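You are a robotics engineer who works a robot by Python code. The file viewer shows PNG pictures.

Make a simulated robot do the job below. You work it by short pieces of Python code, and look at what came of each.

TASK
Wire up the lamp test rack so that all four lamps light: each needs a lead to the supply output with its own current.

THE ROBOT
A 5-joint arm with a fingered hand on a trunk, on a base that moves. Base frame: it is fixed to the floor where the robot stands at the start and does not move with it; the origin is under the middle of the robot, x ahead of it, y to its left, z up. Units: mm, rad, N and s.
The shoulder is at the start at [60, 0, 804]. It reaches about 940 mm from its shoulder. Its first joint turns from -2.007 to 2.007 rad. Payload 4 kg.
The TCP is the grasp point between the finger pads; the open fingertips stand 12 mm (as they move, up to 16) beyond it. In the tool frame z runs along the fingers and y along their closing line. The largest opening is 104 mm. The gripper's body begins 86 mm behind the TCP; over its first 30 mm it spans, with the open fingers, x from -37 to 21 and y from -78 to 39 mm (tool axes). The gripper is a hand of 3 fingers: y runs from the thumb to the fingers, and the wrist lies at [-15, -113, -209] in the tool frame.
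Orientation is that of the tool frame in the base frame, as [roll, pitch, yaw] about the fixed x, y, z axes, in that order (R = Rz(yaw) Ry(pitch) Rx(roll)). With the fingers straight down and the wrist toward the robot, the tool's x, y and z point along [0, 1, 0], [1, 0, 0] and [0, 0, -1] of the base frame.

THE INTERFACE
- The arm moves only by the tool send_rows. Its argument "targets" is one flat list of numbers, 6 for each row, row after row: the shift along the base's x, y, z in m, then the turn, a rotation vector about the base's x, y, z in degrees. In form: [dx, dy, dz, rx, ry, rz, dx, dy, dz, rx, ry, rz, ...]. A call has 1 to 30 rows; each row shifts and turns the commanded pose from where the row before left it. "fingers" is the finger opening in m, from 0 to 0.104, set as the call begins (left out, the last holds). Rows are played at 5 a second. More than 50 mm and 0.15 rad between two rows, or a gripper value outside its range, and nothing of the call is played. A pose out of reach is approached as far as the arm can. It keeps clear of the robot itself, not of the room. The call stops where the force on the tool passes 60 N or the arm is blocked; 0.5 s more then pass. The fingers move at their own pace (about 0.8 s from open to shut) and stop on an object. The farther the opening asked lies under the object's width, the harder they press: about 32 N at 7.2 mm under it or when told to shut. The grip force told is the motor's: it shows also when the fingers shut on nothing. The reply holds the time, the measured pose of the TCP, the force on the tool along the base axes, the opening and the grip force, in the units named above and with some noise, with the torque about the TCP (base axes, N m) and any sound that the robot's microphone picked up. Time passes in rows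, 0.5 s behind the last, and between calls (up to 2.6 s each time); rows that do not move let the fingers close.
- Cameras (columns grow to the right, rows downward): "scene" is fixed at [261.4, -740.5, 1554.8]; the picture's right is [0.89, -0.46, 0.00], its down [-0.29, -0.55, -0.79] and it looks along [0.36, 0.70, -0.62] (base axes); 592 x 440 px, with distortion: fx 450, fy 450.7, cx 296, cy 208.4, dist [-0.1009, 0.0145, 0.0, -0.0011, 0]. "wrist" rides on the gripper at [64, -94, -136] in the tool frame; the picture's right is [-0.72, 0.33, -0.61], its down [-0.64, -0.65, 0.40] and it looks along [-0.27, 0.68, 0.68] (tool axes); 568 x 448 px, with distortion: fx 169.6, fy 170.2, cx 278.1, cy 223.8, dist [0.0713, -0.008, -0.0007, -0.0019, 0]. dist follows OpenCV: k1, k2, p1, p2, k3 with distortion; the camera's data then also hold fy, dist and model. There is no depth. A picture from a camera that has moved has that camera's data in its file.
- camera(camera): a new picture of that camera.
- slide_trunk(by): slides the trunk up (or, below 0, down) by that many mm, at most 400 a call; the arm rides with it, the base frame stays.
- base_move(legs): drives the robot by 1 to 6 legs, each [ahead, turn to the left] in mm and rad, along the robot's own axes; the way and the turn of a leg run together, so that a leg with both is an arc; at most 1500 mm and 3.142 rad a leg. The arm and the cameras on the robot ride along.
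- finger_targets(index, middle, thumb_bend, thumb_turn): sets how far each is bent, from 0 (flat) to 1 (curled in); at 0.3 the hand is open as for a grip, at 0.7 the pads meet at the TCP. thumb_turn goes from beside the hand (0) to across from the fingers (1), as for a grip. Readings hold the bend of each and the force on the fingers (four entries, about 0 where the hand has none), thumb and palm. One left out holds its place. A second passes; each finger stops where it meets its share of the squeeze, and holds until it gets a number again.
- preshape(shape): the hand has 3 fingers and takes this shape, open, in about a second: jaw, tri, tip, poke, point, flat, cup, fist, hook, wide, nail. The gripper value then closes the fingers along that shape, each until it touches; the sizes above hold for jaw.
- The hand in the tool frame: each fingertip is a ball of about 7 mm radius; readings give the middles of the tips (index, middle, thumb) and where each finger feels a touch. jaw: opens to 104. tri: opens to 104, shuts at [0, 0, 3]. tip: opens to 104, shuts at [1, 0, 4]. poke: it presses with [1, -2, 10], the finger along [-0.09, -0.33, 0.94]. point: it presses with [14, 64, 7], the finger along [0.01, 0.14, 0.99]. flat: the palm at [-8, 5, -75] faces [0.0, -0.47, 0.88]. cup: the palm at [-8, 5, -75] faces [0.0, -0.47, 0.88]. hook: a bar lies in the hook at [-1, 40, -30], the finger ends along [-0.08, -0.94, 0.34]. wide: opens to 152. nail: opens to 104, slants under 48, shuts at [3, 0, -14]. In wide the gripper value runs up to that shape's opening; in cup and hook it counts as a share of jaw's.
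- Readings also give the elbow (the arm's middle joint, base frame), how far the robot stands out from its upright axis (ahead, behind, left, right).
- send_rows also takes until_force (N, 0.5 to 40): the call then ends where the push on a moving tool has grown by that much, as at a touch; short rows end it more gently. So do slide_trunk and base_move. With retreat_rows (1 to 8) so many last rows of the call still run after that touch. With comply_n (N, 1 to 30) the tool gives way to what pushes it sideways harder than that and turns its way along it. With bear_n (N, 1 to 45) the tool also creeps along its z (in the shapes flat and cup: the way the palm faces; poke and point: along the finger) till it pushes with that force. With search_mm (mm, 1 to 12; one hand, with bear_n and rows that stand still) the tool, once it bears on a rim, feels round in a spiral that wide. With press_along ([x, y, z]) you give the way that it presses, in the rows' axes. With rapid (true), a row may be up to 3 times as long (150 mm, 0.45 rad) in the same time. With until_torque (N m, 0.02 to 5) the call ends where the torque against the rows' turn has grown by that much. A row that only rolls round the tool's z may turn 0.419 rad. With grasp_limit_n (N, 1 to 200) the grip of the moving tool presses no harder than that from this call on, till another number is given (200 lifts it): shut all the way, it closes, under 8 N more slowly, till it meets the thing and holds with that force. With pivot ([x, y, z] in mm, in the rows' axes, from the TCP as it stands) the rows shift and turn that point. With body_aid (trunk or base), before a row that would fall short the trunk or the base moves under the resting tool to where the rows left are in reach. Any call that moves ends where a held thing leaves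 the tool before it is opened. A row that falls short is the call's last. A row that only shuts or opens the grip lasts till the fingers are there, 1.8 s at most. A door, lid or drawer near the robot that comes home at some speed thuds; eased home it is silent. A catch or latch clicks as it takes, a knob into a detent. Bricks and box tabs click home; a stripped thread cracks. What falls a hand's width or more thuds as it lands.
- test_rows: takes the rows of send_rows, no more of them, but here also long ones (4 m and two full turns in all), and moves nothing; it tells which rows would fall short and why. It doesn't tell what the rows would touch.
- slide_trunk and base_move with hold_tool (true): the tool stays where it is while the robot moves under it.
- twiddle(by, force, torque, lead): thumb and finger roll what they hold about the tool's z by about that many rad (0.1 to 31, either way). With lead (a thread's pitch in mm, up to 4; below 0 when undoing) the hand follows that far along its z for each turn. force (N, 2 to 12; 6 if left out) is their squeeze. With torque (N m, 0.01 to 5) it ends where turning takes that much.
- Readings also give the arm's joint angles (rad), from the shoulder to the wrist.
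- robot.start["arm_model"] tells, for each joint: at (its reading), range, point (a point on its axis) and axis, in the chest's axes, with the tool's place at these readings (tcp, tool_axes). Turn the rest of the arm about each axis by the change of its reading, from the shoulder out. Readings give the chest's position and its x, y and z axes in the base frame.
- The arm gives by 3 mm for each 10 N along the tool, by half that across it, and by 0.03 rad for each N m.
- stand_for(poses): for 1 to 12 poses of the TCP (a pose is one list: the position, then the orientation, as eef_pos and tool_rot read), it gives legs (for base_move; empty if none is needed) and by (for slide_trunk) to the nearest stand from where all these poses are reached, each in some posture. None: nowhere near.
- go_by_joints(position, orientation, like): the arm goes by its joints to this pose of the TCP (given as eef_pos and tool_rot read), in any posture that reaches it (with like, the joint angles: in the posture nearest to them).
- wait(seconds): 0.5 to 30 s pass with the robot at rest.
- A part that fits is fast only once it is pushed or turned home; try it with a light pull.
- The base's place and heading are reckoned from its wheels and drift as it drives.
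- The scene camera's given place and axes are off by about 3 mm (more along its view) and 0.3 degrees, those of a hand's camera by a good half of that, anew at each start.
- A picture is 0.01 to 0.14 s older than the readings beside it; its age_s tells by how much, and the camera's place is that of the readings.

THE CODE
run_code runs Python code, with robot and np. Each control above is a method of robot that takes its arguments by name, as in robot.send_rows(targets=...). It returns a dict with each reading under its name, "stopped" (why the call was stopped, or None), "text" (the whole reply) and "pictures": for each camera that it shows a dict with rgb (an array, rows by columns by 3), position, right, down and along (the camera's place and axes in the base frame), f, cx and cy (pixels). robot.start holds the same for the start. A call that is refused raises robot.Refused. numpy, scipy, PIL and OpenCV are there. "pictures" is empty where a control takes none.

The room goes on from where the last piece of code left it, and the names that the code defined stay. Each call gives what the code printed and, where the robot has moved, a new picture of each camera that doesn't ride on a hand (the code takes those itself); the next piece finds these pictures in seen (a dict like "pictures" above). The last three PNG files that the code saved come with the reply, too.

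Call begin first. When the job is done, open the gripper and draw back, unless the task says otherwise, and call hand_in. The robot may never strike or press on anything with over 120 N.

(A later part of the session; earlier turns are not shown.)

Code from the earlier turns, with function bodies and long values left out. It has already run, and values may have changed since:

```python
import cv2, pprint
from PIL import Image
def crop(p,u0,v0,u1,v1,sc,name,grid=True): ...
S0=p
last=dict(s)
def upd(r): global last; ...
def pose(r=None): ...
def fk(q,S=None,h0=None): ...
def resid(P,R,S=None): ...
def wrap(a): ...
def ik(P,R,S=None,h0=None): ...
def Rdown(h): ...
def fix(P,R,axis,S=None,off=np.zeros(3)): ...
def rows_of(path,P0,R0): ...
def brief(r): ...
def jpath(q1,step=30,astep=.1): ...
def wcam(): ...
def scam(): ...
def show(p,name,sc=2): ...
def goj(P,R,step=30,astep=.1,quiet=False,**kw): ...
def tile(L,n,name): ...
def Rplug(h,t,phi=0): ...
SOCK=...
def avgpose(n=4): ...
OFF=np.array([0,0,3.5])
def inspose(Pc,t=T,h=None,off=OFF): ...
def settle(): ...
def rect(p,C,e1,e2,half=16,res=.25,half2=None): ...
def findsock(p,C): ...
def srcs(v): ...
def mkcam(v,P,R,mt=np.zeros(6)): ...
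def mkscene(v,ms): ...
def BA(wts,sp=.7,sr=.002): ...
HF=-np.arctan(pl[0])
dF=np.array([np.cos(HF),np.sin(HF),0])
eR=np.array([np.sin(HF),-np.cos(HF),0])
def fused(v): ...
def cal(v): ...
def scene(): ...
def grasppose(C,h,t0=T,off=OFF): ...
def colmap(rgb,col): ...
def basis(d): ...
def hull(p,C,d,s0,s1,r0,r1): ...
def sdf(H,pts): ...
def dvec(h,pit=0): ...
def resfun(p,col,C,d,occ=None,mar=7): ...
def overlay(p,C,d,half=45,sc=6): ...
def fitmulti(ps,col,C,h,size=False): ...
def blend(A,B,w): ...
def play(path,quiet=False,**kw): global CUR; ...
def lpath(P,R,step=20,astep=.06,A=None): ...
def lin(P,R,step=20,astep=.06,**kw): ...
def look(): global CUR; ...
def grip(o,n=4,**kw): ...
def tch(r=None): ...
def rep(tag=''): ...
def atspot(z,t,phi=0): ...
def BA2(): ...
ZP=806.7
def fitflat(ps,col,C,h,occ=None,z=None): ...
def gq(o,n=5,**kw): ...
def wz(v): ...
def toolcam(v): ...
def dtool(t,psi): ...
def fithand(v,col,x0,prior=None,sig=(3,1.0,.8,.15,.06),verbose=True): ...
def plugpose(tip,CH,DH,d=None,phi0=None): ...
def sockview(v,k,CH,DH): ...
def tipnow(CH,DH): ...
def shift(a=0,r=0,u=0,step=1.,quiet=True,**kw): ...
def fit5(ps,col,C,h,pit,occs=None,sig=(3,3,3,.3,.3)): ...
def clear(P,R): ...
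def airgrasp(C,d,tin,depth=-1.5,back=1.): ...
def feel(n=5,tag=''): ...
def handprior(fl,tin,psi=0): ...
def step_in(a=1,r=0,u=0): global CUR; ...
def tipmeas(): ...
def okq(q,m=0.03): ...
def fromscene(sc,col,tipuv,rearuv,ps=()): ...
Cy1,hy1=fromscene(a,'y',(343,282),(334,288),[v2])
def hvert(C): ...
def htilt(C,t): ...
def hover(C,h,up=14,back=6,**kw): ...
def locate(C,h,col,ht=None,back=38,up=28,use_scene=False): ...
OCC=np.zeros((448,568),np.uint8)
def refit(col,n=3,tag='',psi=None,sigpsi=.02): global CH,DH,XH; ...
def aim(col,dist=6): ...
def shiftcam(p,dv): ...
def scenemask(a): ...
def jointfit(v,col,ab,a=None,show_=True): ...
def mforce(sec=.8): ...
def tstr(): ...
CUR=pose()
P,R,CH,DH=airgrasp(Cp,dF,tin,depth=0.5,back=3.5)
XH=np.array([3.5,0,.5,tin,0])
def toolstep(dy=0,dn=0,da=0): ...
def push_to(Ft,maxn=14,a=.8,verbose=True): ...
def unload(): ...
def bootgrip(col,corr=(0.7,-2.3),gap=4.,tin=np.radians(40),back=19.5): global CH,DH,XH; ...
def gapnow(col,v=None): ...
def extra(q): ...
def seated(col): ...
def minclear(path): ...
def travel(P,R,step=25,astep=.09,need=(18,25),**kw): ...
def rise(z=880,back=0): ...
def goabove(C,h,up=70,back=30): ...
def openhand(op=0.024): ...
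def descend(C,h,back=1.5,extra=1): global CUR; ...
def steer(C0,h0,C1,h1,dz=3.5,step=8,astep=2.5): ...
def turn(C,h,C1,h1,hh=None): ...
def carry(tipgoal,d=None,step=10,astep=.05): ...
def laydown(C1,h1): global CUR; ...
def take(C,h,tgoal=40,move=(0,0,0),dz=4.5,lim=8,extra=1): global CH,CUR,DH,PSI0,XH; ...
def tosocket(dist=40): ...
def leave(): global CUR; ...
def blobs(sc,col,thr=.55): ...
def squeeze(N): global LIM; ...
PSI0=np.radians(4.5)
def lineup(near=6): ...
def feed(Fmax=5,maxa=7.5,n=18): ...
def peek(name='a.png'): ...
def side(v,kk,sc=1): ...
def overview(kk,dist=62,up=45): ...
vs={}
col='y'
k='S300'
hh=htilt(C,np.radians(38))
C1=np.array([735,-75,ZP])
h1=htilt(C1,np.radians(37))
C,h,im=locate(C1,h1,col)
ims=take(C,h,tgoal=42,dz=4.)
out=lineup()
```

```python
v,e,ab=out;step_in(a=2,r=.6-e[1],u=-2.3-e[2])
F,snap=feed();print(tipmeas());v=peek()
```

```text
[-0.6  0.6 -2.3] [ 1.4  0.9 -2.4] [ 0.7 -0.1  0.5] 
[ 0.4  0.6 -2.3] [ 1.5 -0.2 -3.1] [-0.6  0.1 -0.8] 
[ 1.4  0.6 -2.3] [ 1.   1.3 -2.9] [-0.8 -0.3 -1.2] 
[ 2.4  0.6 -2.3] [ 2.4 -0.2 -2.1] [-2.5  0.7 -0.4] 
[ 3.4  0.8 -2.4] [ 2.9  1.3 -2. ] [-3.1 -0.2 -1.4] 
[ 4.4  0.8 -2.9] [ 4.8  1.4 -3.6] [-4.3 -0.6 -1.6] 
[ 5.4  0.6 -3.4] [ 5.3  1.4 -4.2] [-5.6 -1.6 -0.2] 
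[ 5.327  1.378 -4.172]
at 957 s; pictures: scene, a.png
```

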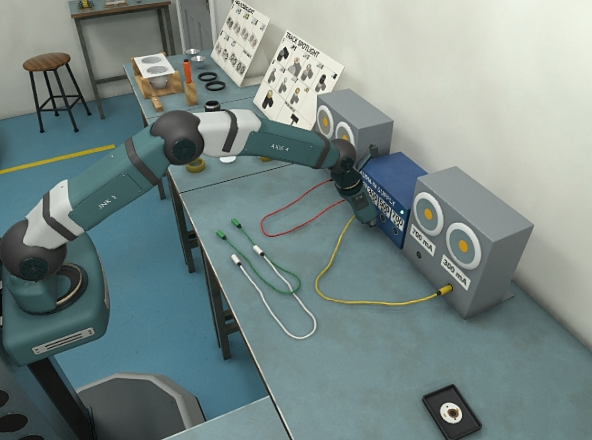

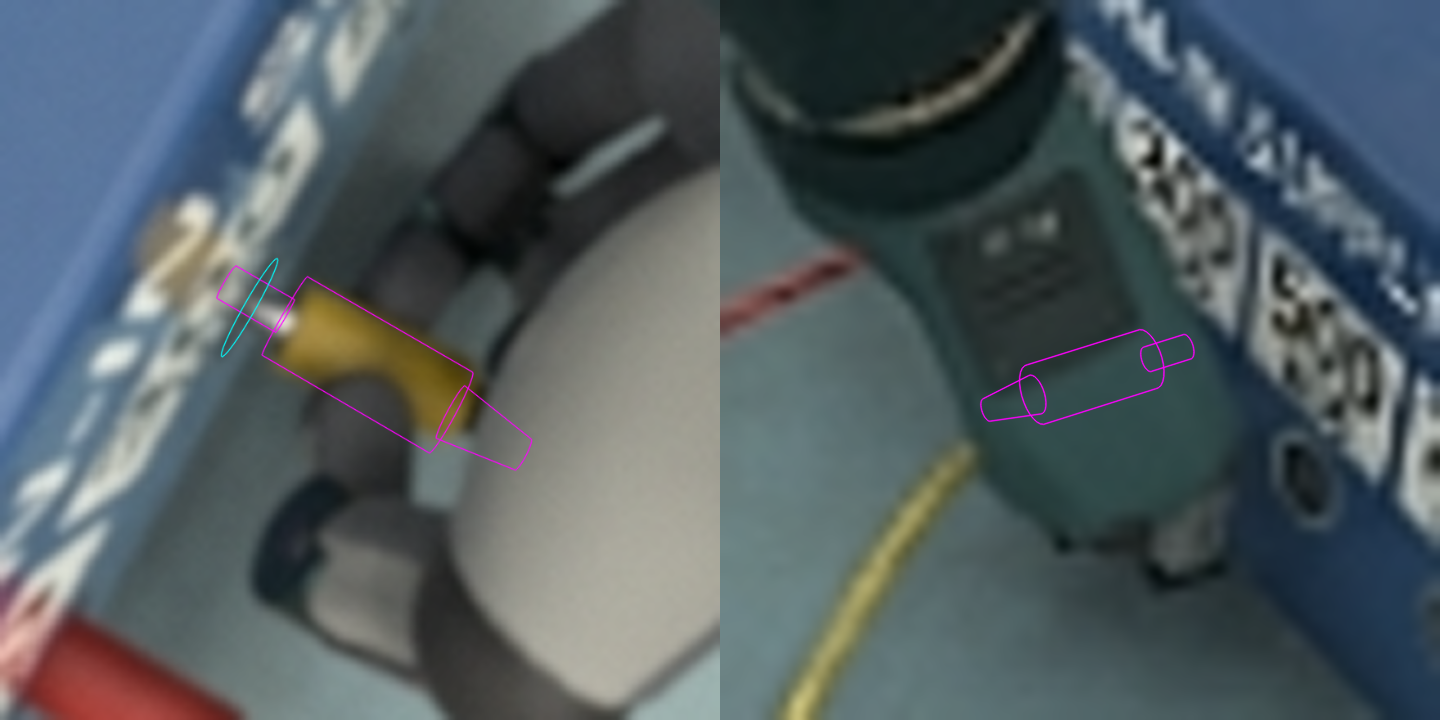

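```python
squeeze(16)
F,snap=feed(Fmax=14,maxa=17,n=12);print(snap,last['finger forces'],tstr())
if snap: F,_=feed(Fmax=14,maxa=20,n=4);print(tstr())
v=peek()
```

```text
squeeze [15.3, 0.0, 0.0, 0.0, 16.5, 0.1] limit 17.6
[ 6.3  1.3 -3.8] [ 4.4  1.7 -3.3] [-6.  -0.1 -1.1] 
[ 7.3  1.3 -4.1] [ 4.8  1.9 -3.7] [-8.9 -1.7  0.3] 
[ 8.3  0.8 -4. ] [ 5.3  1.5 -4. ] [-10.9  -0.8  -0.5] 
[ 9.3  0.5 -4.2] [ 5.6  1.2 -4.3] [-12.5   1.   -0.7] 
[10.3  0.9 -4.5] [ 5.5  1.9 -4.9] [-12.7   0.2  -0.6] 
[11.3  1.  -4.7] [ 7.6  1.8 -4.6] [-13.7  -1.8  -0.3] 
[12.3  0.5 -4.8] [ 7.   1.2 -4.7] [-12.7  -0.5   0.3] 
[13.3  0.3 -4.7] [ 7.3  0.9 -4.7] [-15.1   0.7  -2.8] 
False [16.1, 0.1, 0.0, 0.0, 17.1, 0.0] [[6.1, 3.7, -15.9], None, [4.8, -9.3, -15.1]]
at 968 s; pictures: scene, a.png
```

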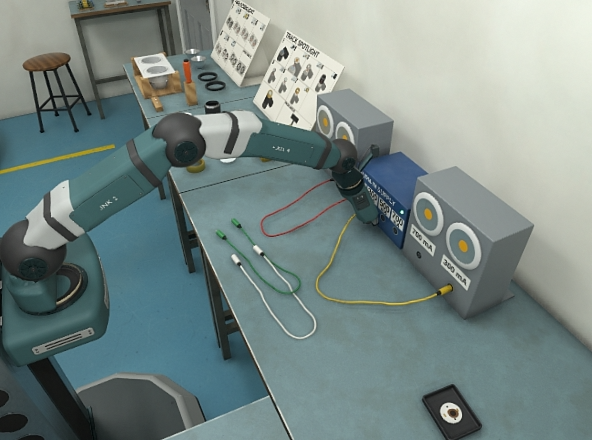

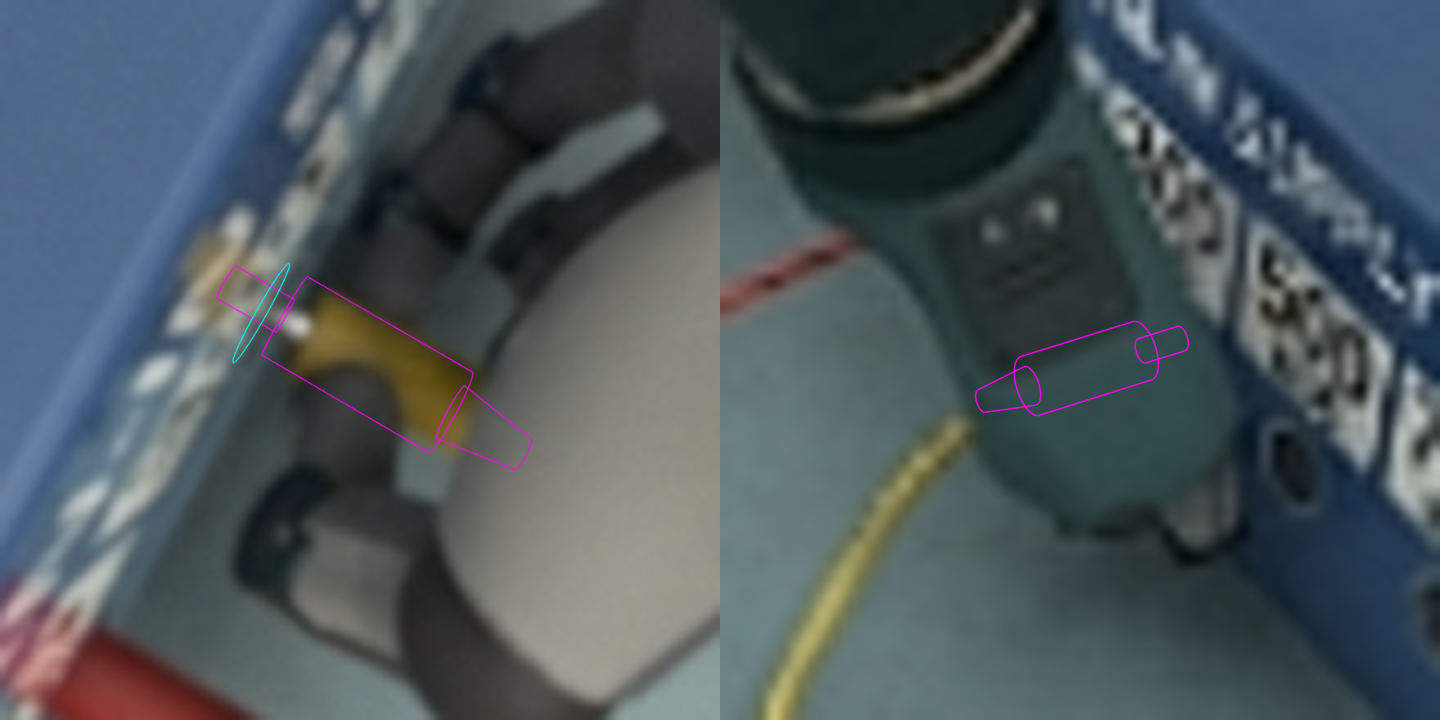

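```python
def st(a=0,r=0,u=0):
    q=step_in(a,r,u);F=mforce(.7);print(tipnow(CH,DH).round(1),tipmeas().round(1),F.round(1),(extra(q)+extra(last)) or '');return F
ims=[]
st(a=-2);st(a=-2)
for i in range(4):
    st(u=1);ims.append(crop(look(),245,225,305,275,8,None))
tile(ims,2,'a.png');print(tstr(),last['fingertips'])
```

```text
[ 5.3  1.1 -5.6] [ 7.   1.1 -4.7] [-11.1  -0.5  -1.6] 
[ 3.3  1.1 -5.6] [ 6.5  0.3 -5.5] [-6.8  0.2 -1.9] 
[ 3.3  1.1 -4.6] [ 7.3 -0.  -3.5] [-7.  -0.8 -2.5] 
[ 6.8  0.5 -3.7] [ 7.2 -1.1 -2.8] [-3.6 -1.6 -0.8] 
[ 7.1  0.3 -2.5] [ 7.3 -0.8 -1.6] [-3.1 -1.2 -0.1] 
[ 7.3  0.2 -1.5] [ 7.7 -0.4 -1.3] [-3.2 -0.4 -0.7] 
[[4.2, 3.6, -13.9], None, [5.1, -8.5, -14.4]] [[3.9, 8.0, -13.5], [-9.5, -2.1, -58.6], [3.8, -11.5, -16.3]]
at 978 s; pictures: scene, a.png
```

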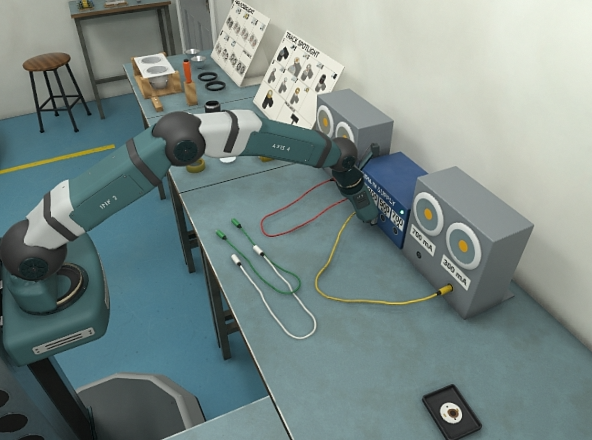

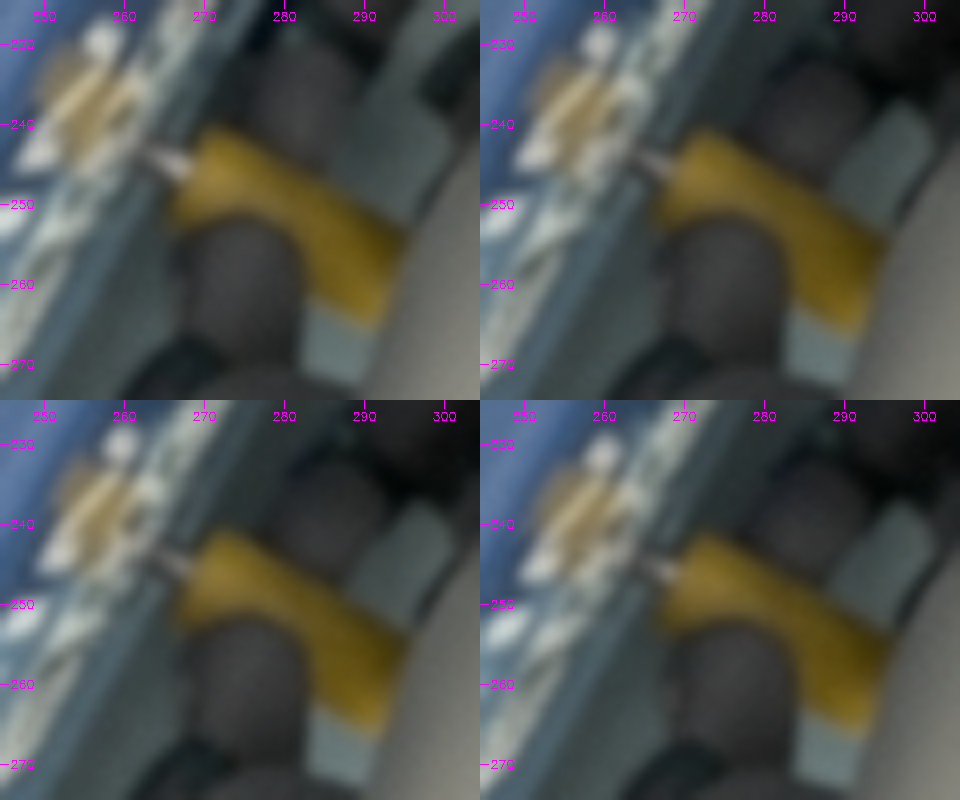

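```python
def feed(Fmax=5,maxa=7.5,n=18,gain=0.):
    F=mforce(.6);snap=False
    for i in range(n):
        lat=np.clip(F[1:]*gain,-.4,.4) if np.linalg.norm(F)>1.5 else (0,0)
        q=step_in(a=1.,r=lat[0],u=lat[1]);F=mforce(.7);ex=extra(q)+extra(last)
        if tipnow(CH,DH)[0]>-1.5: print(tipnow(CH,DH).round(1),tipmeas().round(1),F.round(1),ex or '')
        if any('snap' in l for l in ex): snap=True;break
        if q['stopped'] or np.linalg.norm(F)>Fmax or tipnow(CH,DH)[0]>maxa: break
    return F,snap
st(u=.5)
F,snap=feed(Fmax=12,maxa=18,n=10);print(snap,last['finger forces'],tstr());v=peek()
```

```text
[ 7.5  0.1 -1.2] [ 7.5 -0.  -1.8] [-4.4  1.5 -3.2] 
[ 8.5  0.1 -1.2] [ 6.5  0.3 -4.1] [-9.8  1.3 -5.8] 
[ 9.5  0.1 -1.2] [10.8 -0.1 -1. ] [-6.8 -0.  -2.4] 
[10.5  0.1 -1.2] [11.2 -0.5 -1.4] [-9.5  0.3 -1.2] 
[11.5  0.1 -1.2] [10.3  0.2 -0.3] [-9.6  0.4 -1.8] 
[12.5  0.1 -1.2] [10.8  0.3 -0.7] [-12.1   0.7  -0.1] 
False [16.6, 0.0, 0.0, 0.1, 15.6, 0.0] [[4.0, 5.4, -14.8], None, [3.0, -8.3, -15.2]]
at 986 s; pictures: scene, a.png
```

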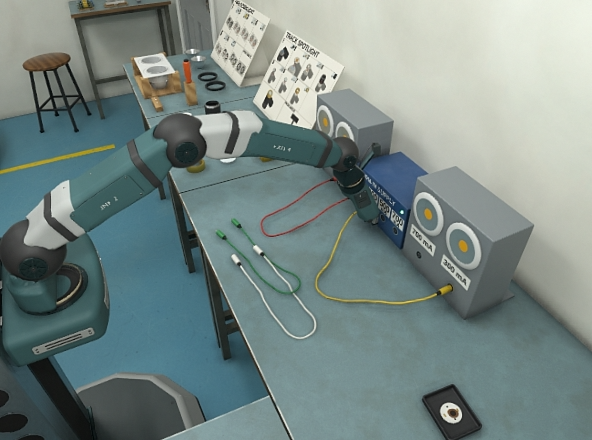

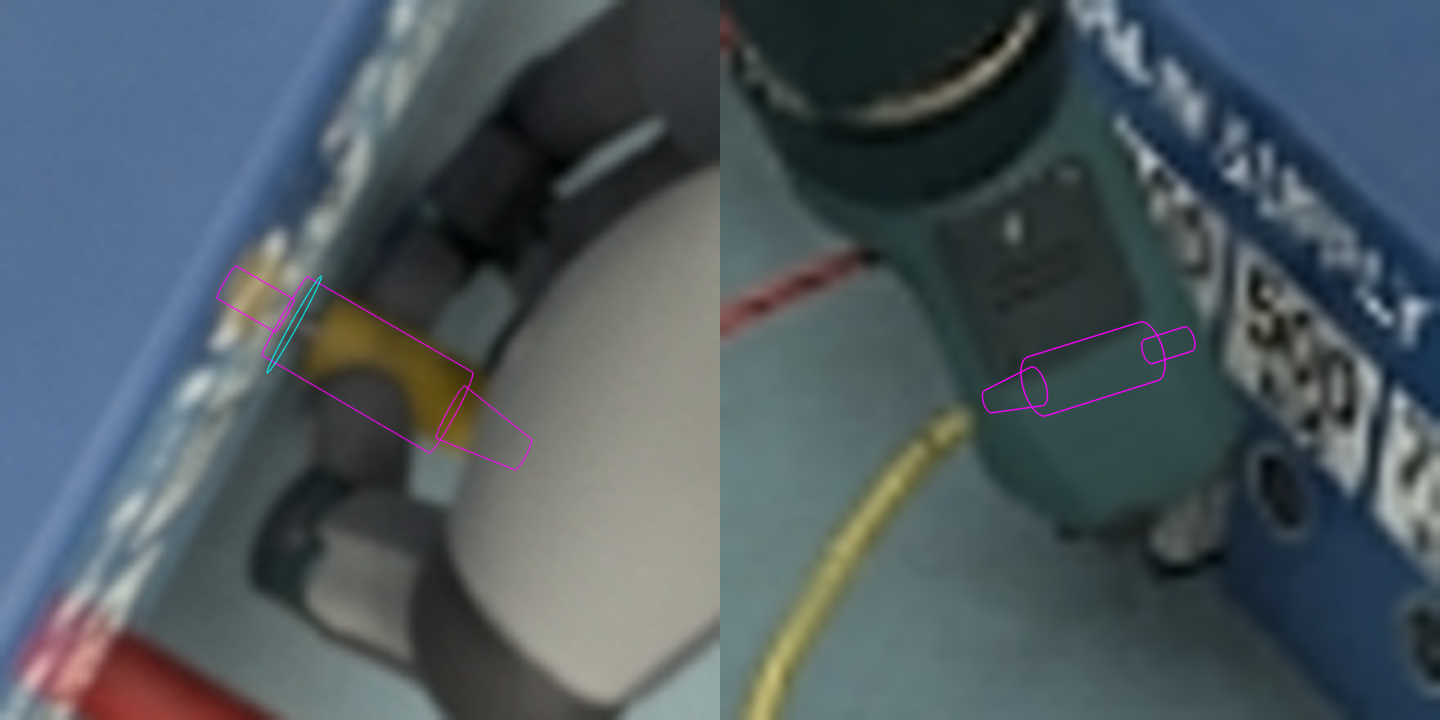

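```python
unload()
def release():
    gq(0.004,2,grasp_limit_n=3)
    P,R=CUR;n=R@np.array([-DH[2],0,DH[0]])
    gq(0.024,2);lin(*fix(P-20*n-12*dF,R,dF)[:2],step=3,quiet=True)
release();ims=bootgrip(col,corr=(.5,-1.5),gap=4,back=23.5);tile(ims,2,'a.png')
```

```text
unloaded [-0.3  0.5 -0.4]
[-1.387  0.355 -0.2  ] None
8 touch [ 6.1  5.5 -8.2] [ 4.  -2.8 -9.2] tips [  4.   10.3 -13.5] [  3.1  -7.7 -15.3] f [4.6 0.1 4.6] F [-0.6  0.1  0.3] open 5.0
[0.715 0.372 1.5  ]
at 1008 s; pictures: scene, a.png
```

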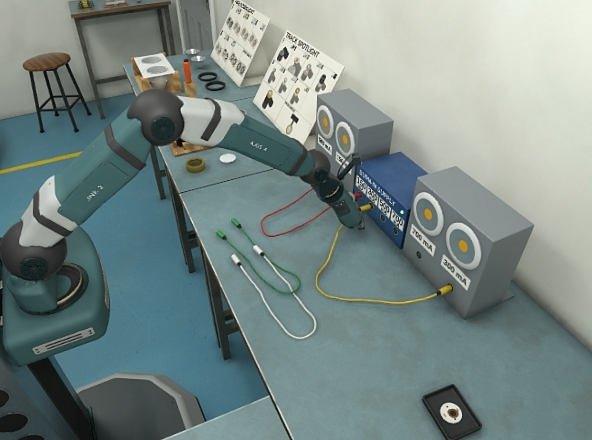

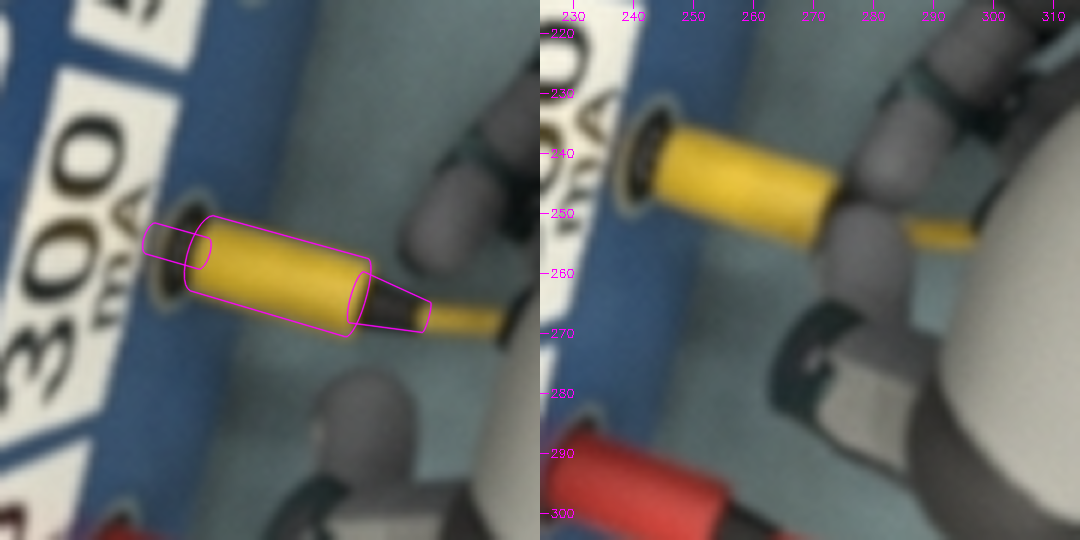

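```python
LIM=8;squeeze(8);squeeze(16)
F,snap=feed(Fmax=20,maxa=22,n=18,gain=.15);print(snap,last['finger forces'],tstr())
if snap: F,_=feed(Fmax=20,maxa=24,n=8,gain=.15)
v=look();a=scene();tile([wz(v),crop(a,400,180,508,288,5,None)],2,'a.png')
```

```text
squeeze [9.0, 0.1, 0.0, 0.0, 8.9, 0.0] limit 9.5
squeeze [17.5, 0.1, 0.0, 0.0, 16.3, 0.0] limit 20.5
[ 7.8 -0.7 -0.3] [ 7.2 -1.  -1.6] [-4.   0.8  0.4] 
[ 8.8 -0.6 -0.2] [ 7.4 -0.7 -1.8] [-6.3 -0.2 -0.4] 
[ 9.8 -0.6 -0.3] [ 6.4 -0.9 -0.9] [-8.8  0.   0. ] 
[10.8 -0.6 -0.3] [ 6.6 -0.8 -1. ] [-10.2  -0.5   1.4] 
[11.8 -0.6 -0.1] [ 6.9 -0.4 -1.3] [-10.9  -0.4   0.2] 
[12.8 -0.7 -0. ] [ 8.7 -0.4 -0.9] [-14.5  -0.7   0.1] 
[13.8 -0.8 -0. ] [ 8.8 -0.4 -0.9] [-16.    0.1   0.2] 
[14.8 -0.8  0. ] [ 8.9 -0.3 -1.1] [-19.7  -0.3  -0.8] 
[15.8 -0.8 -0.1] [ 9. -0. -1.] [-22.5  -1.    0.7] 
False [26.8, 0.0, 0.0, 0.0, 21.6, 0.1] [[2.6, 5.3, -9.0], None, [3.8, -3.1, -7.9]]
at 1029 s; pictures: scene, a.png
```

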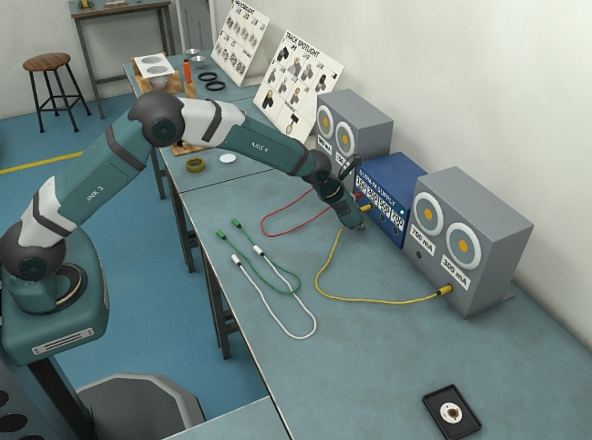

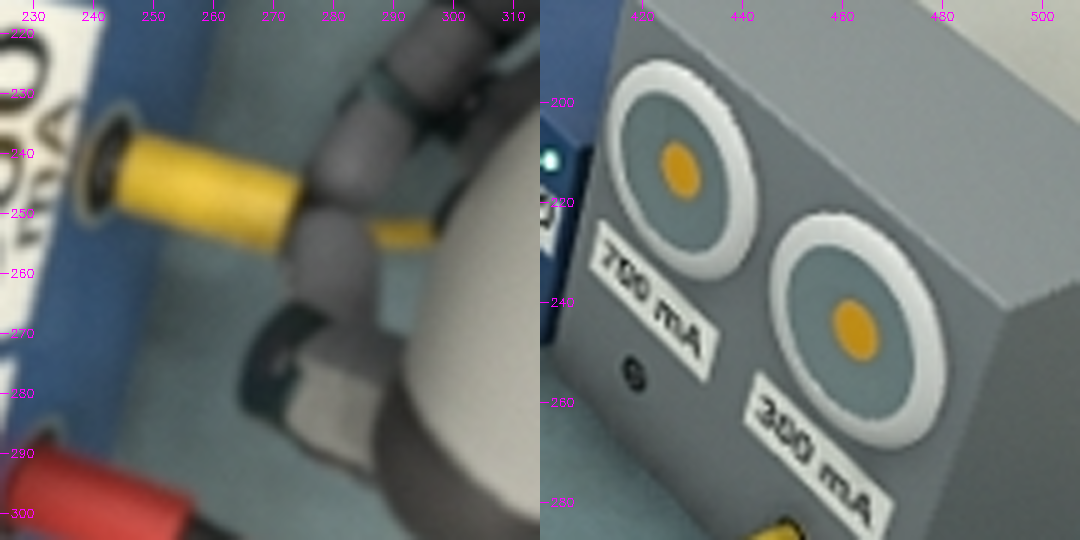

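```python
def plugdir():
    v=look();a=scene();x=fit5([v,a],col,SOCK[k]-18*dF,HF,0,occs=[OCC,scenemask(a)],sig=(3,3,3,.2,.2));d=dvec(x[3],x[4]);e=x[:3]+14*d-SOCK[k]
    print('gap %.1f right %.1f up %.1f'%(-e@dF,e@eR,e[2]),'yaw,pitch',np.degrees(x[3:]-[HF,0]).round(1));return rect(v,SOCK[k]-15*dF,-dF,eR,half=30,res=.1,half2=14),overlay(a,x[:3],d,14,10)
def wiggle(moves):
    for r_,u_ in moves:
        q=step_in(0,r_,u_);F=mforce(.6);ex=extra(q)+extra(last);print((r_,u_),tipmeas().round(1),F.round(1),ex or '')
        if any('snap' in l for l in ex): return True
    return False
st(a=-2.5)
i1,i2=plugdir();Image.fromarray(np.hstack([i1[:280],i2])).save('a.png')
snap=wiggle([(0,-1),(0,-1),(0,1),(0,1),(0,1),(0,-1),(1,0),(1,0),(-1,0),(-1,0),(-1,0),(1,0)]);print(snap)
i1,i2=plugdir();Image.fromarray(np.hstack([i1[:280],i2])).save('b.png')
```

```text
[ 5.8  0.6 -2.3] [ 9.  -0.1 -0.7] [-16.5   0.7  -0.7] 
gap 5.5 right 0.1 up -0.7 yaw,pitch [ 0.3 -3.5]
(0, -1) [ 9.1 -0.2 -0.9] [-16.7   1.5   1.7] 
(0, -1) [ 8.4 -0.8 -0.4] [-15.5  -0.6   1.2] 
(0, 1) [ 8.4 -0.9 -0.4] [-15.5  -1.2   0.4] 
(0, 1) [ 8.4  0.6 -1.9] [-13.3  -0.4   0.3] 
(0, 1) [ 8.3 -0.7 -0.3] [-13.4  -0.3  -0.6] 
(0, -1) [ 8.4 -0.8 -0.5] [-12.6   0.4   0.2] 
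(1, 0) [ 8.4 -0.5 -0.5] [-11.7  -0.1   0.2] 
(1, 0) [ 7.8  0.7 -0.9] [-14.4  -1.3   1.1] 
(-1, 0) [ 7.9  0.7 -1.2] [-13.4   0.6   1.3] 
(-1, 0) [ 7.9  0.4 -1.2] [-10.6   2.    1. ] 
(-1, 0) [9.8 0.3 0.4] [-11.8   2.4   0.3] 
(1, 0) [9.8 0.5 0.4] [-12.6   1.    0.2] 
False
gap 4.2 right 0.0 up -0.3 yaw,pitch [ 0.4 -2.4]
at 1044 s; pictures: scene, a.png, b.png
```

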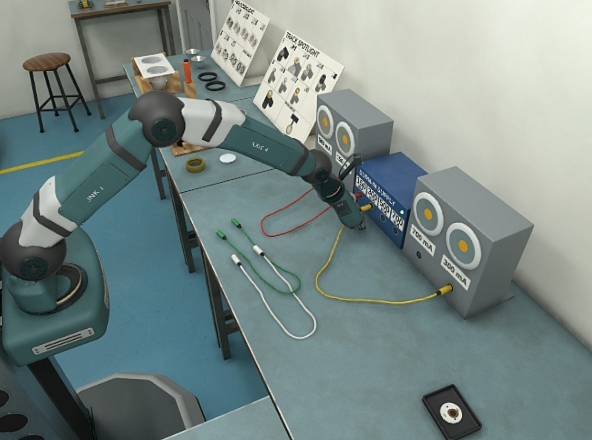

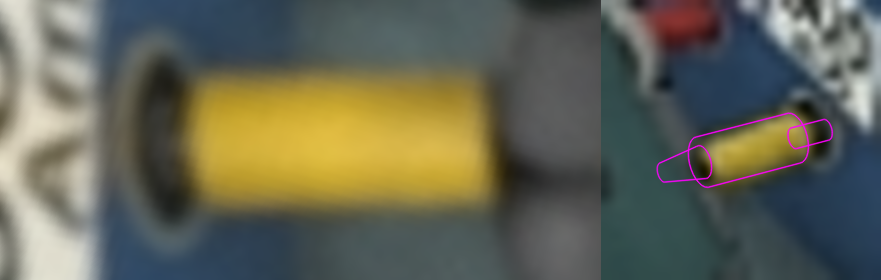

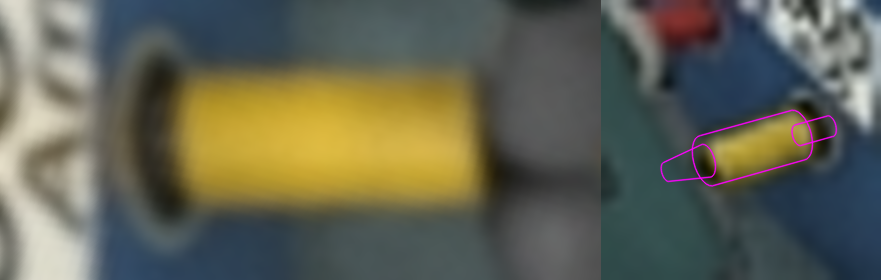

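```python
def rockin(Ft=15,n=24,amp=1.):
    pat=[(-1,0),(1,0),(0,-1),(0,1),(1,0),(-1,0),(0,1),(0,-1)];F=mforce(.6);off=np.zeros(2);snap=False
    for i in range(n):
        m=np.array(pat[i%8])*amp;a=float(np.clip((Ft+F[0])*.35,-.8,1.))
        q=step_in(a,*m);off+=m;F=mforce(.5);ex=extra(q)+extra(last);print(m,tipmeas().round(1),F.round(1),ex or '')
        if any('snap' in l for l in ex): snap=True;break
        if q['stopped']: break
    if np.abs(off).sum()>0: step_in(0,*(-off))
    return snap
snap=rockin(15,16,1.2)
if snap: F,_=feed(Fmax=18,maxa=40,n=6,gain=.15)
i1,i2=plugdir();Image.fromarray(np.hstack([i1[:280],i2])).save('b.png')
```

```text
[-1.2  0. ] [9.9 0.3 0.4] [-13.5   2.3   1.2] 
[1.2 0. ] [10.   0.6  0.4] [-15.6  -0.4   1.3] 
[ 0.  -1.2] [10.2  0.6  0.1] [-16.8  -0.    2. ] 
[0.  1.2] [10.3  0.6  0.6] [-13.9   1.7   0.1] 
[1.2 0. ] [ 8.5  0.8 -1.1] [-14.4  -0.3   0.6] 
[-1.2  0. ] [ 8.6  0.9 -1.1] [-16.   -0.9   1.3] 
[0.  1.2] [ 9.9  0.2 -0.6] [-14.5   1.6   0.7] 
[ 0.  -1.2] [ 9.9  0.2 -0.7] [-13.2   0.5  -0.3] 
[-1.2  0. ] [10.2 -0.3 -0.8] [-14.3   0.8  -0.6] 
[1.2 0. ] [10.2  0.1 -0.8] [-14.6   0.8  -1.1] 
[ 0.  -1.2] [ 8.7  0.6 -1.3] [-13.7   0.9   1.3] 
[0.  1.2] [ 8.8  0.6 -1.1] [-16.3   0.2   0.2] 
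[1.2 0. ] [ 8.8  0.9 -1.1] [-16.   -0.4   0.3] 
[-1.2  0. ] [ 8.8  0.6 -0.9] [-15.5   0.9   0. ] 
[0.  1.2] [ 9.3  0.1 -1.2] [-15.1  -0.2   0.2] 
[ 0.  -1.2] [10.2  0.7 -0.4] [-12.9   0.1  -0.4] ['heard: snap']
[10.   0.8 -1.7] [10.5  0.6 -0.4] [-13.7   0.8   0.5] 
[11.   0.9 -1.6] [10.6  0.9 -0.5] [-15.9  -0.4   0.3] 
[12.   0.8 -1.5] [10.6  0.9 -0.4] [-16.5   0.8  -0.5] 
[13.   0.9 -1.6] [12.7  0.  -1.1] [-19.4   0.2   1.1] 
gap -0.8 right -0.0 up 0.3 yaw,pitch [ 1.7 -1.4]
at 1065 s; pictures: scene, b.png
```

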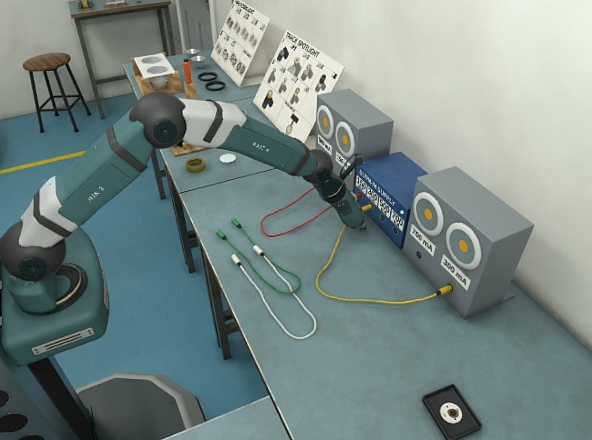

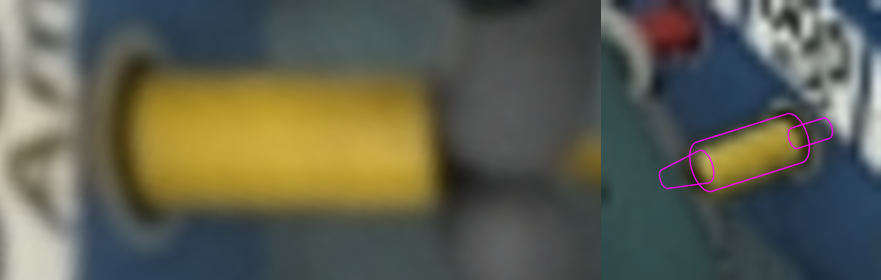

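```python
def lamps(a=None):
    a=a or scene();out=[]
    for nm,(u,w) in dict(L500=(325,122),L150=(344,139),R700=(428,213),R300=(463,246)).items():
        out.append((nm,a['rgb'][w-1:w+2,u-1:u+2].reshape(-1,3).mean(0).round(),a['rgb'][w+8:w+10,u:u+2].reshape(-1,3).mean(0).round()))
    return out
rockin(20,8,1.);i1,i2=plugdir();print(lamps(S0));print(lamps())
step_in(a=-4);unload();leave();upd(robot.wait(seconds=5));print(lamps())
```

```text
[-1.  0.] [12.8 -0.1 -1. ] [-20.4   0.    0.1] 
[1. 0.] [12.8 -0.  -0.8] [-19.6   0.4   0.3] 
[ 0. -1.] [11.7  0.7 -1.3] [-22.   -0.9   2.4] 
[0. 1.] [11.7  0.9 -1. ] [-20.1  -0.2   0.6] 
[1. 0.] [11.7  0.8 -0.9] [-19.9   0.3  -0.2] 
[-1.  0.] [11.7  0.8 -0.9] [-19.1   0.1   1.6] 
[0. 1.] [11.7  0.9 -0.8] [-18.9  -0.7   0.9] 
[ 0. -1.] [11.7  0.7 -1. ] [-20.4   0.7   2.5] 
gap -0.5 right -0.4 up -0.1 yaw,pitch [ 2.8 -2.4]
[('L500', array([185., 145.,  54.]), array([128., 128., 109.])), ('L150', array([185., 144.,  49.]), array([122., 130., 118.])), ('R700', array([193., 143.,  27.]), array([102., 121., 122.])), ('R300', array([192., 141.,  23.]), array([103., 124., 125.]))]
[('L500', array([182., 143.,  54.]), array([127., 128., 110.])), ('L150', array([182., 141.,  48.]), array([118., 124., 113.])), ('R700', array([190., 141.,  27.]), array([ 99., 115., 112.])), ('R300', array([190., 140.,  22.]), array([101., 119., 119.]))]
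unloaded [-0.7  0.1 -0.2]
[('L500', array([183., 143.,  53.]), array([126., 126., 108.])), ('L150', array([183., 142.,  48.]), array([120., 126., 115.])), ('R700', array([189., 140.,  26.]), array([ 97., 114., 113.])), ('R300', array([190., 140.,  23.]), array([103., 120., 119.]))]
at 1089 s; pictures: scene
```

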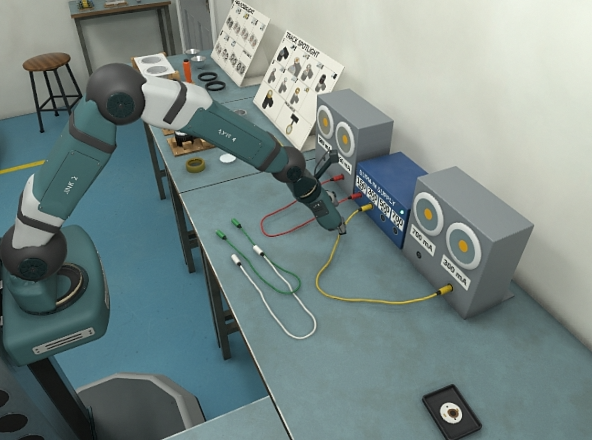

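```python
col='g';k='S500'
sc=scene();crop(sc,200,170,460,350,6,'b.png');B=blobs(sc,'g');print(B)
Cg1=max(B,key=lambda b:b[0][0])[0];hg=np.radians(103)
goabove(Cg1,hg);C,h,im=locate(Cg1,hg,col);Image.fromarray(im).save('a.png')
```

```text
[(array([532.7, 126.1, 806.7]), 92.01323108403624), (array([482.2,  99.9, 806.7]), 97.20280151236406)]
plug [530.422 121.194 806.7  ] 99.5
at 1098 s; pictures: scene, b.png, a.png
```

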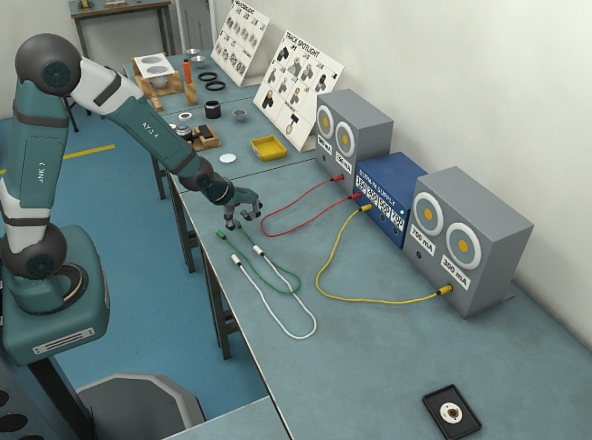

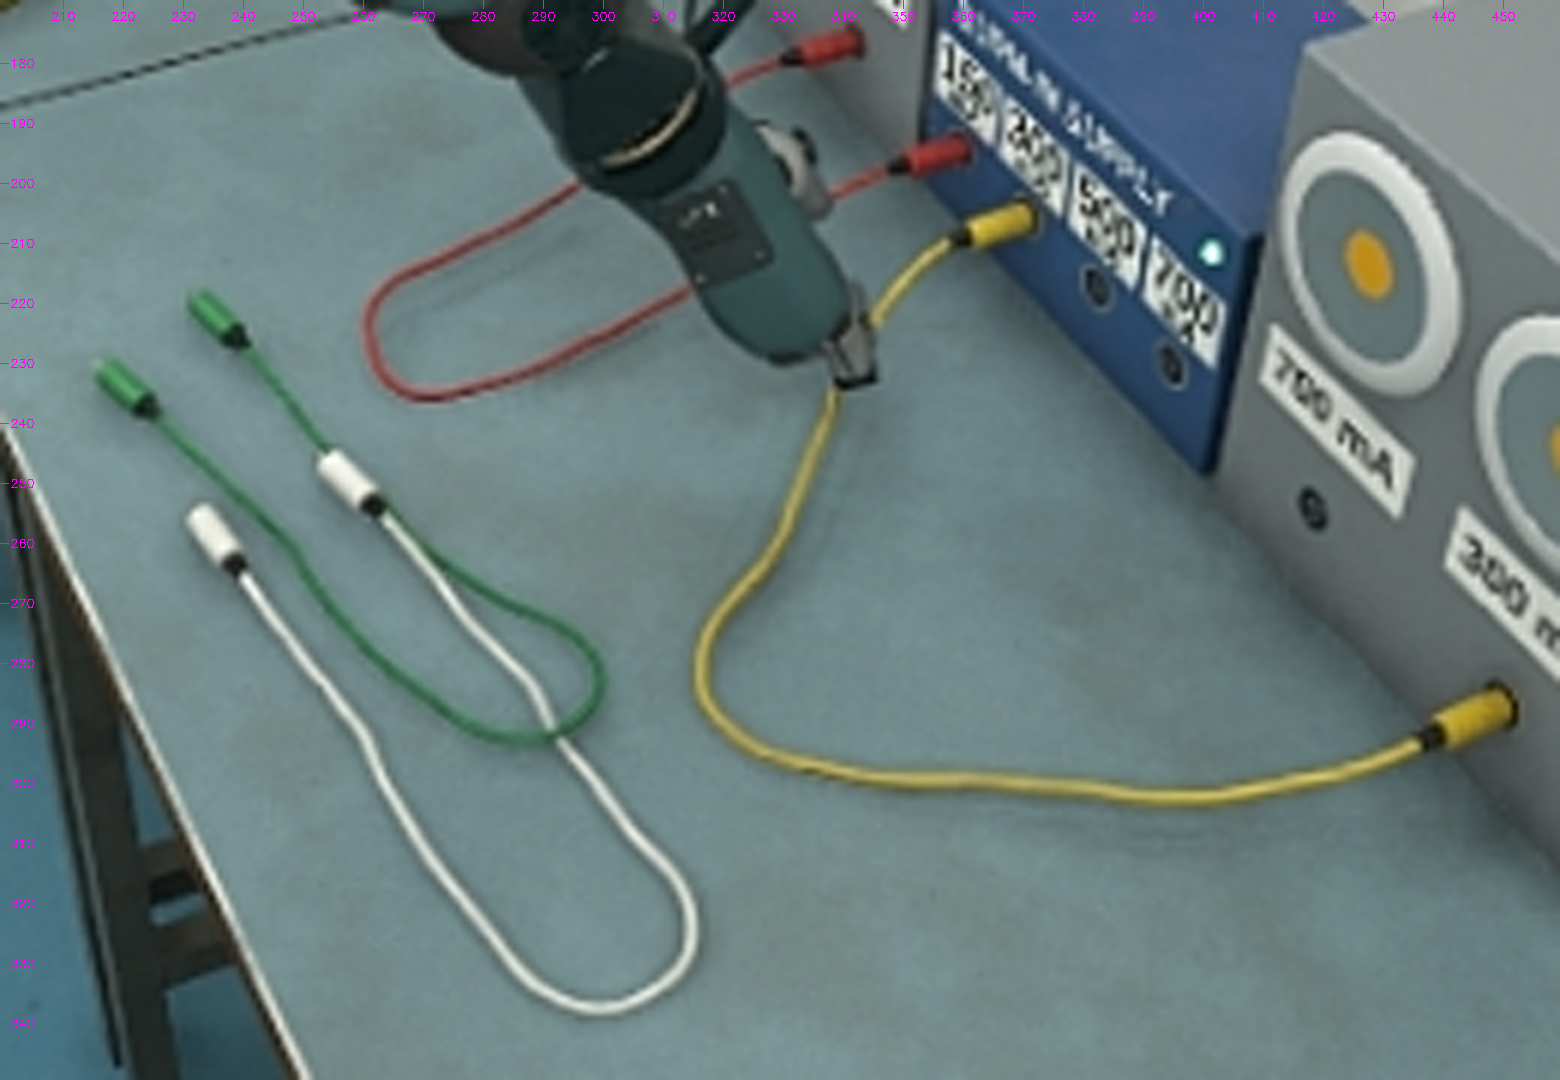

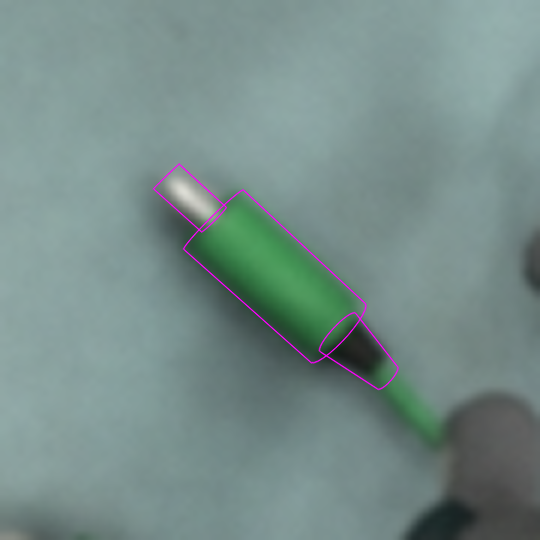

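```python
def take(C,h,tgoal=41,move=(0,0,0),dz=4.,lim=8,extra=1,back=3.5):
    global XH,CH,DH,PSI0,CUR,LIM
    openhand();hover(C,h,up=22,back=back);t=descend(C,h,back=back,extra=extra)
    gq(0.0,9,grasp_limit_n=lim);LIM=lim;fl=feel(2,'soft');v=look();ims=[wz(v)]
    if fl is None: return ims
    XH0=handprior(fl,t);XH0[0]=back;XH0[2]=np.clip(XH0[2],0,2.5);XH,CH,DH=fithand(v,col,XH0,sig=(3,.5,.7,.01,.15));PSI0=XH[4]
    if t<np.radians(tgoal-10):
        G=C-back*dvec(h);G1=G+np.array(move);h1=htilt(G1,np.radians(tgoal))
        t=steer(G,h,G1,h1,dz=dz);XH[3]=t-.2
        v=refit(col,n=2,tag='tipped',sigpsi=.04)
        if v is None: return ims
        ims.append(wz(v))
    upd(robot.send_rows(targets=[0,0,.002,0,0,0]*5));CUR=pose()
    squeeze(9.5);v=refit(col,n=2,tag='lifted',sigpsi=.04)
    if v is not None: ims.append(overlay(toolcam(v),CH,DH,45,6))
    return ims
ims=take(C,h,move=(5,15,0));tile(ims,3,'b.png')
```

```text
down t=2 F [1.2, -0.3, 2.3] touch [[6.3, 16.0, -6.9], None, None] tip z [806.8, 808.0]
soft touch [  4.1   6.5 -13.4] [  2.7  -8.2 -13.8] tips [  4.3  10.3 -14. ] [  3.  -13.5 -15.3] f [7.8 0.  6.5] F [-0.2 -0.4  1.7] open 8.5
in hand [ 1.636 -0.631  2.34 ] [2.565 5.857] cost 35.5 pin tip [ 27.872   1.985 -10.821]
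tipped touch [  5.6   5.2 -11.1] [  5.3  -7.8 -11.8] tips [  4.8   8.7 -14. ] [  3.  -13.5 -15.3] f [6.  0.  5.8] F [ 0.4  0.2 -0.6] open 6.4
in hand [ 2.592 -1.147  2.663] [31.857  4.219] cost 13.6 pin tip [23.62   0.809  1.959]
squeeze [10.8, 0.0, 0.0, 0.1, 10.3, 0.1] limit 12.8
lifted touch [ 5.6  5.2 -9. ] [  6.4  -7.1 -11.2] tips [  4.3   9.6 -12.5] [  2.8 -12.3 -14.8] f [10.8  0.  10.4] F [ 0.   0.4 -1. ] open 5.7
in hand [ 2.838 -0.906  3.174] [31.601  5.377] cost 14.6 pin tip [23.595  1.609  2.404]
at 1122 s; pictures: scene, b.png
```

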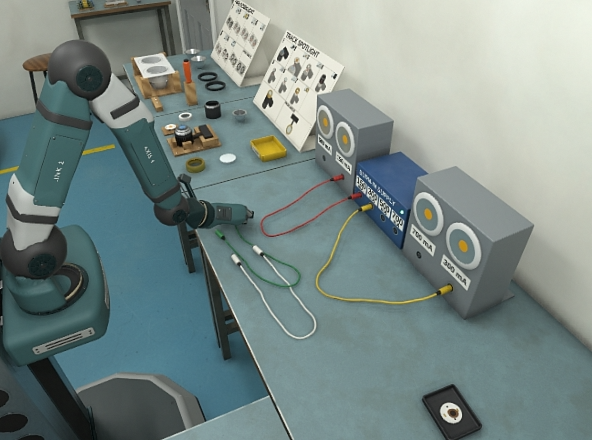

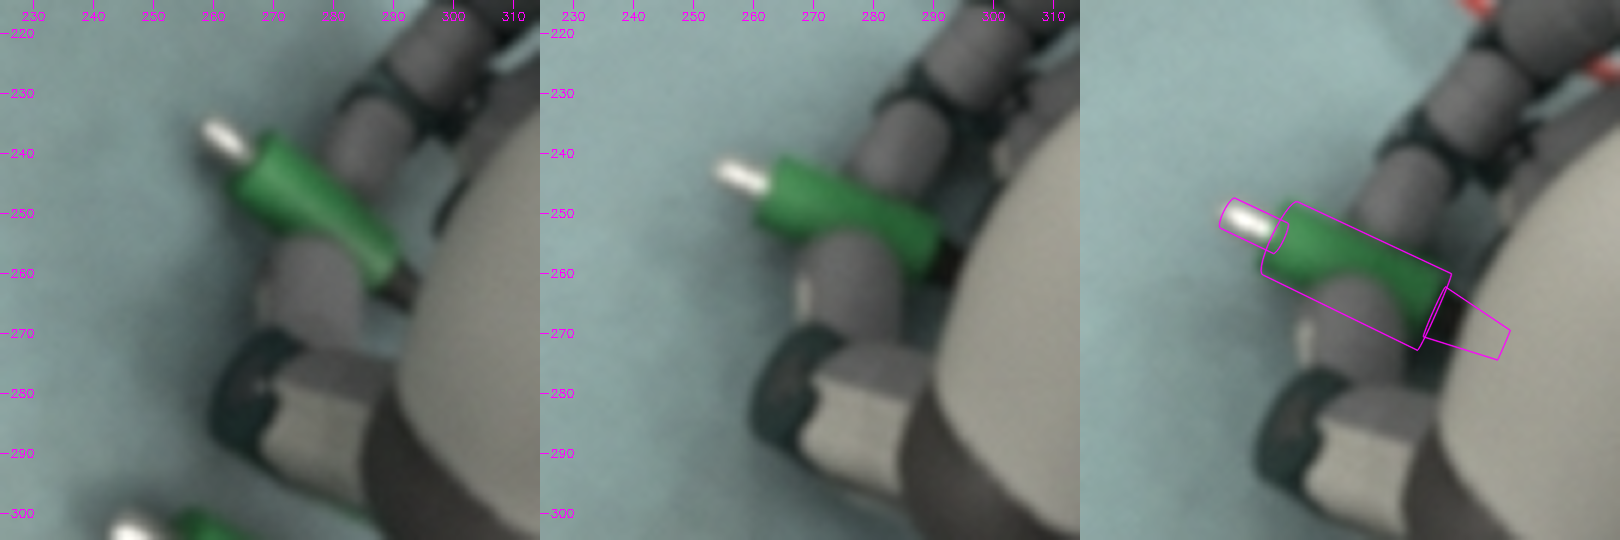

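```python
def tosocket(dist=50,z=828,via=None):
    P,R=CUR;G=P+R@CH;d0=R@DH;d0=dvec(np.arctan2(d0[1],d0[0]))
    play(carry(G+[0,0,max(0,z-G[2])]+24*d0,d0,step=5),quiet=True)
    for pt,hh in (via or []):
        pa=carry(pt,dvec(np.radians(hh)));assert minclear(pa)[0]>4 and minclear(pa)[1]>8;play(pa,quiet=True)
    pa=carry(SOCK[k]-dist*dF+[0,0,max(0,z-845)*.5]);print('carry',len(pa),minclear(pa));assert minclear(pa)[0]>4 and minclear(pa)[1]>8
    play(pa,quiet=True)
tosocket(70,z=865,via=[([680,20,870],30)])
v=look();feel(1)
x_=v['rgb'][232:272,250:300].astype(np.float32);r_,g_,b_=x_[...,0],x_[...,1],x_[...,2];sm=r_+g_+b_+30
m1=colmap(v['rgb'],'g')[232:272,250:300];m2=np.clip(((g_-b_)/sm-.01)/.13,0,1)
up=lambda m:cv2.resize((np.dstack([m]*3)*255).astype(np.uint8),None,fx=12,fy=12,interpolation=cv2.INTER_CUBIC)
tile([crop(v,250,232,300,272,12,None),up(m1),up(m2)],3,'a.png');print(x_[16,15],x_[14,30],x_[5,5],x_[35,15])
```

```text
carry 19 (33, 87)
 touch [  3.4   5.  -11.2] [  5.5  -7.5 -12.3] tips [  2.8   8.7 -13.1] [  3.5 -12.7 -14.4] f [10.7  0.  10.6] F [ 0.   0.1 -0.8] open 5.7
[ 70. 125.  79.] [62. 83. 65.] [129. 146. 144.] [ 99. 115. 114.]
at 1134 s; pictures: scene, a.png
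```

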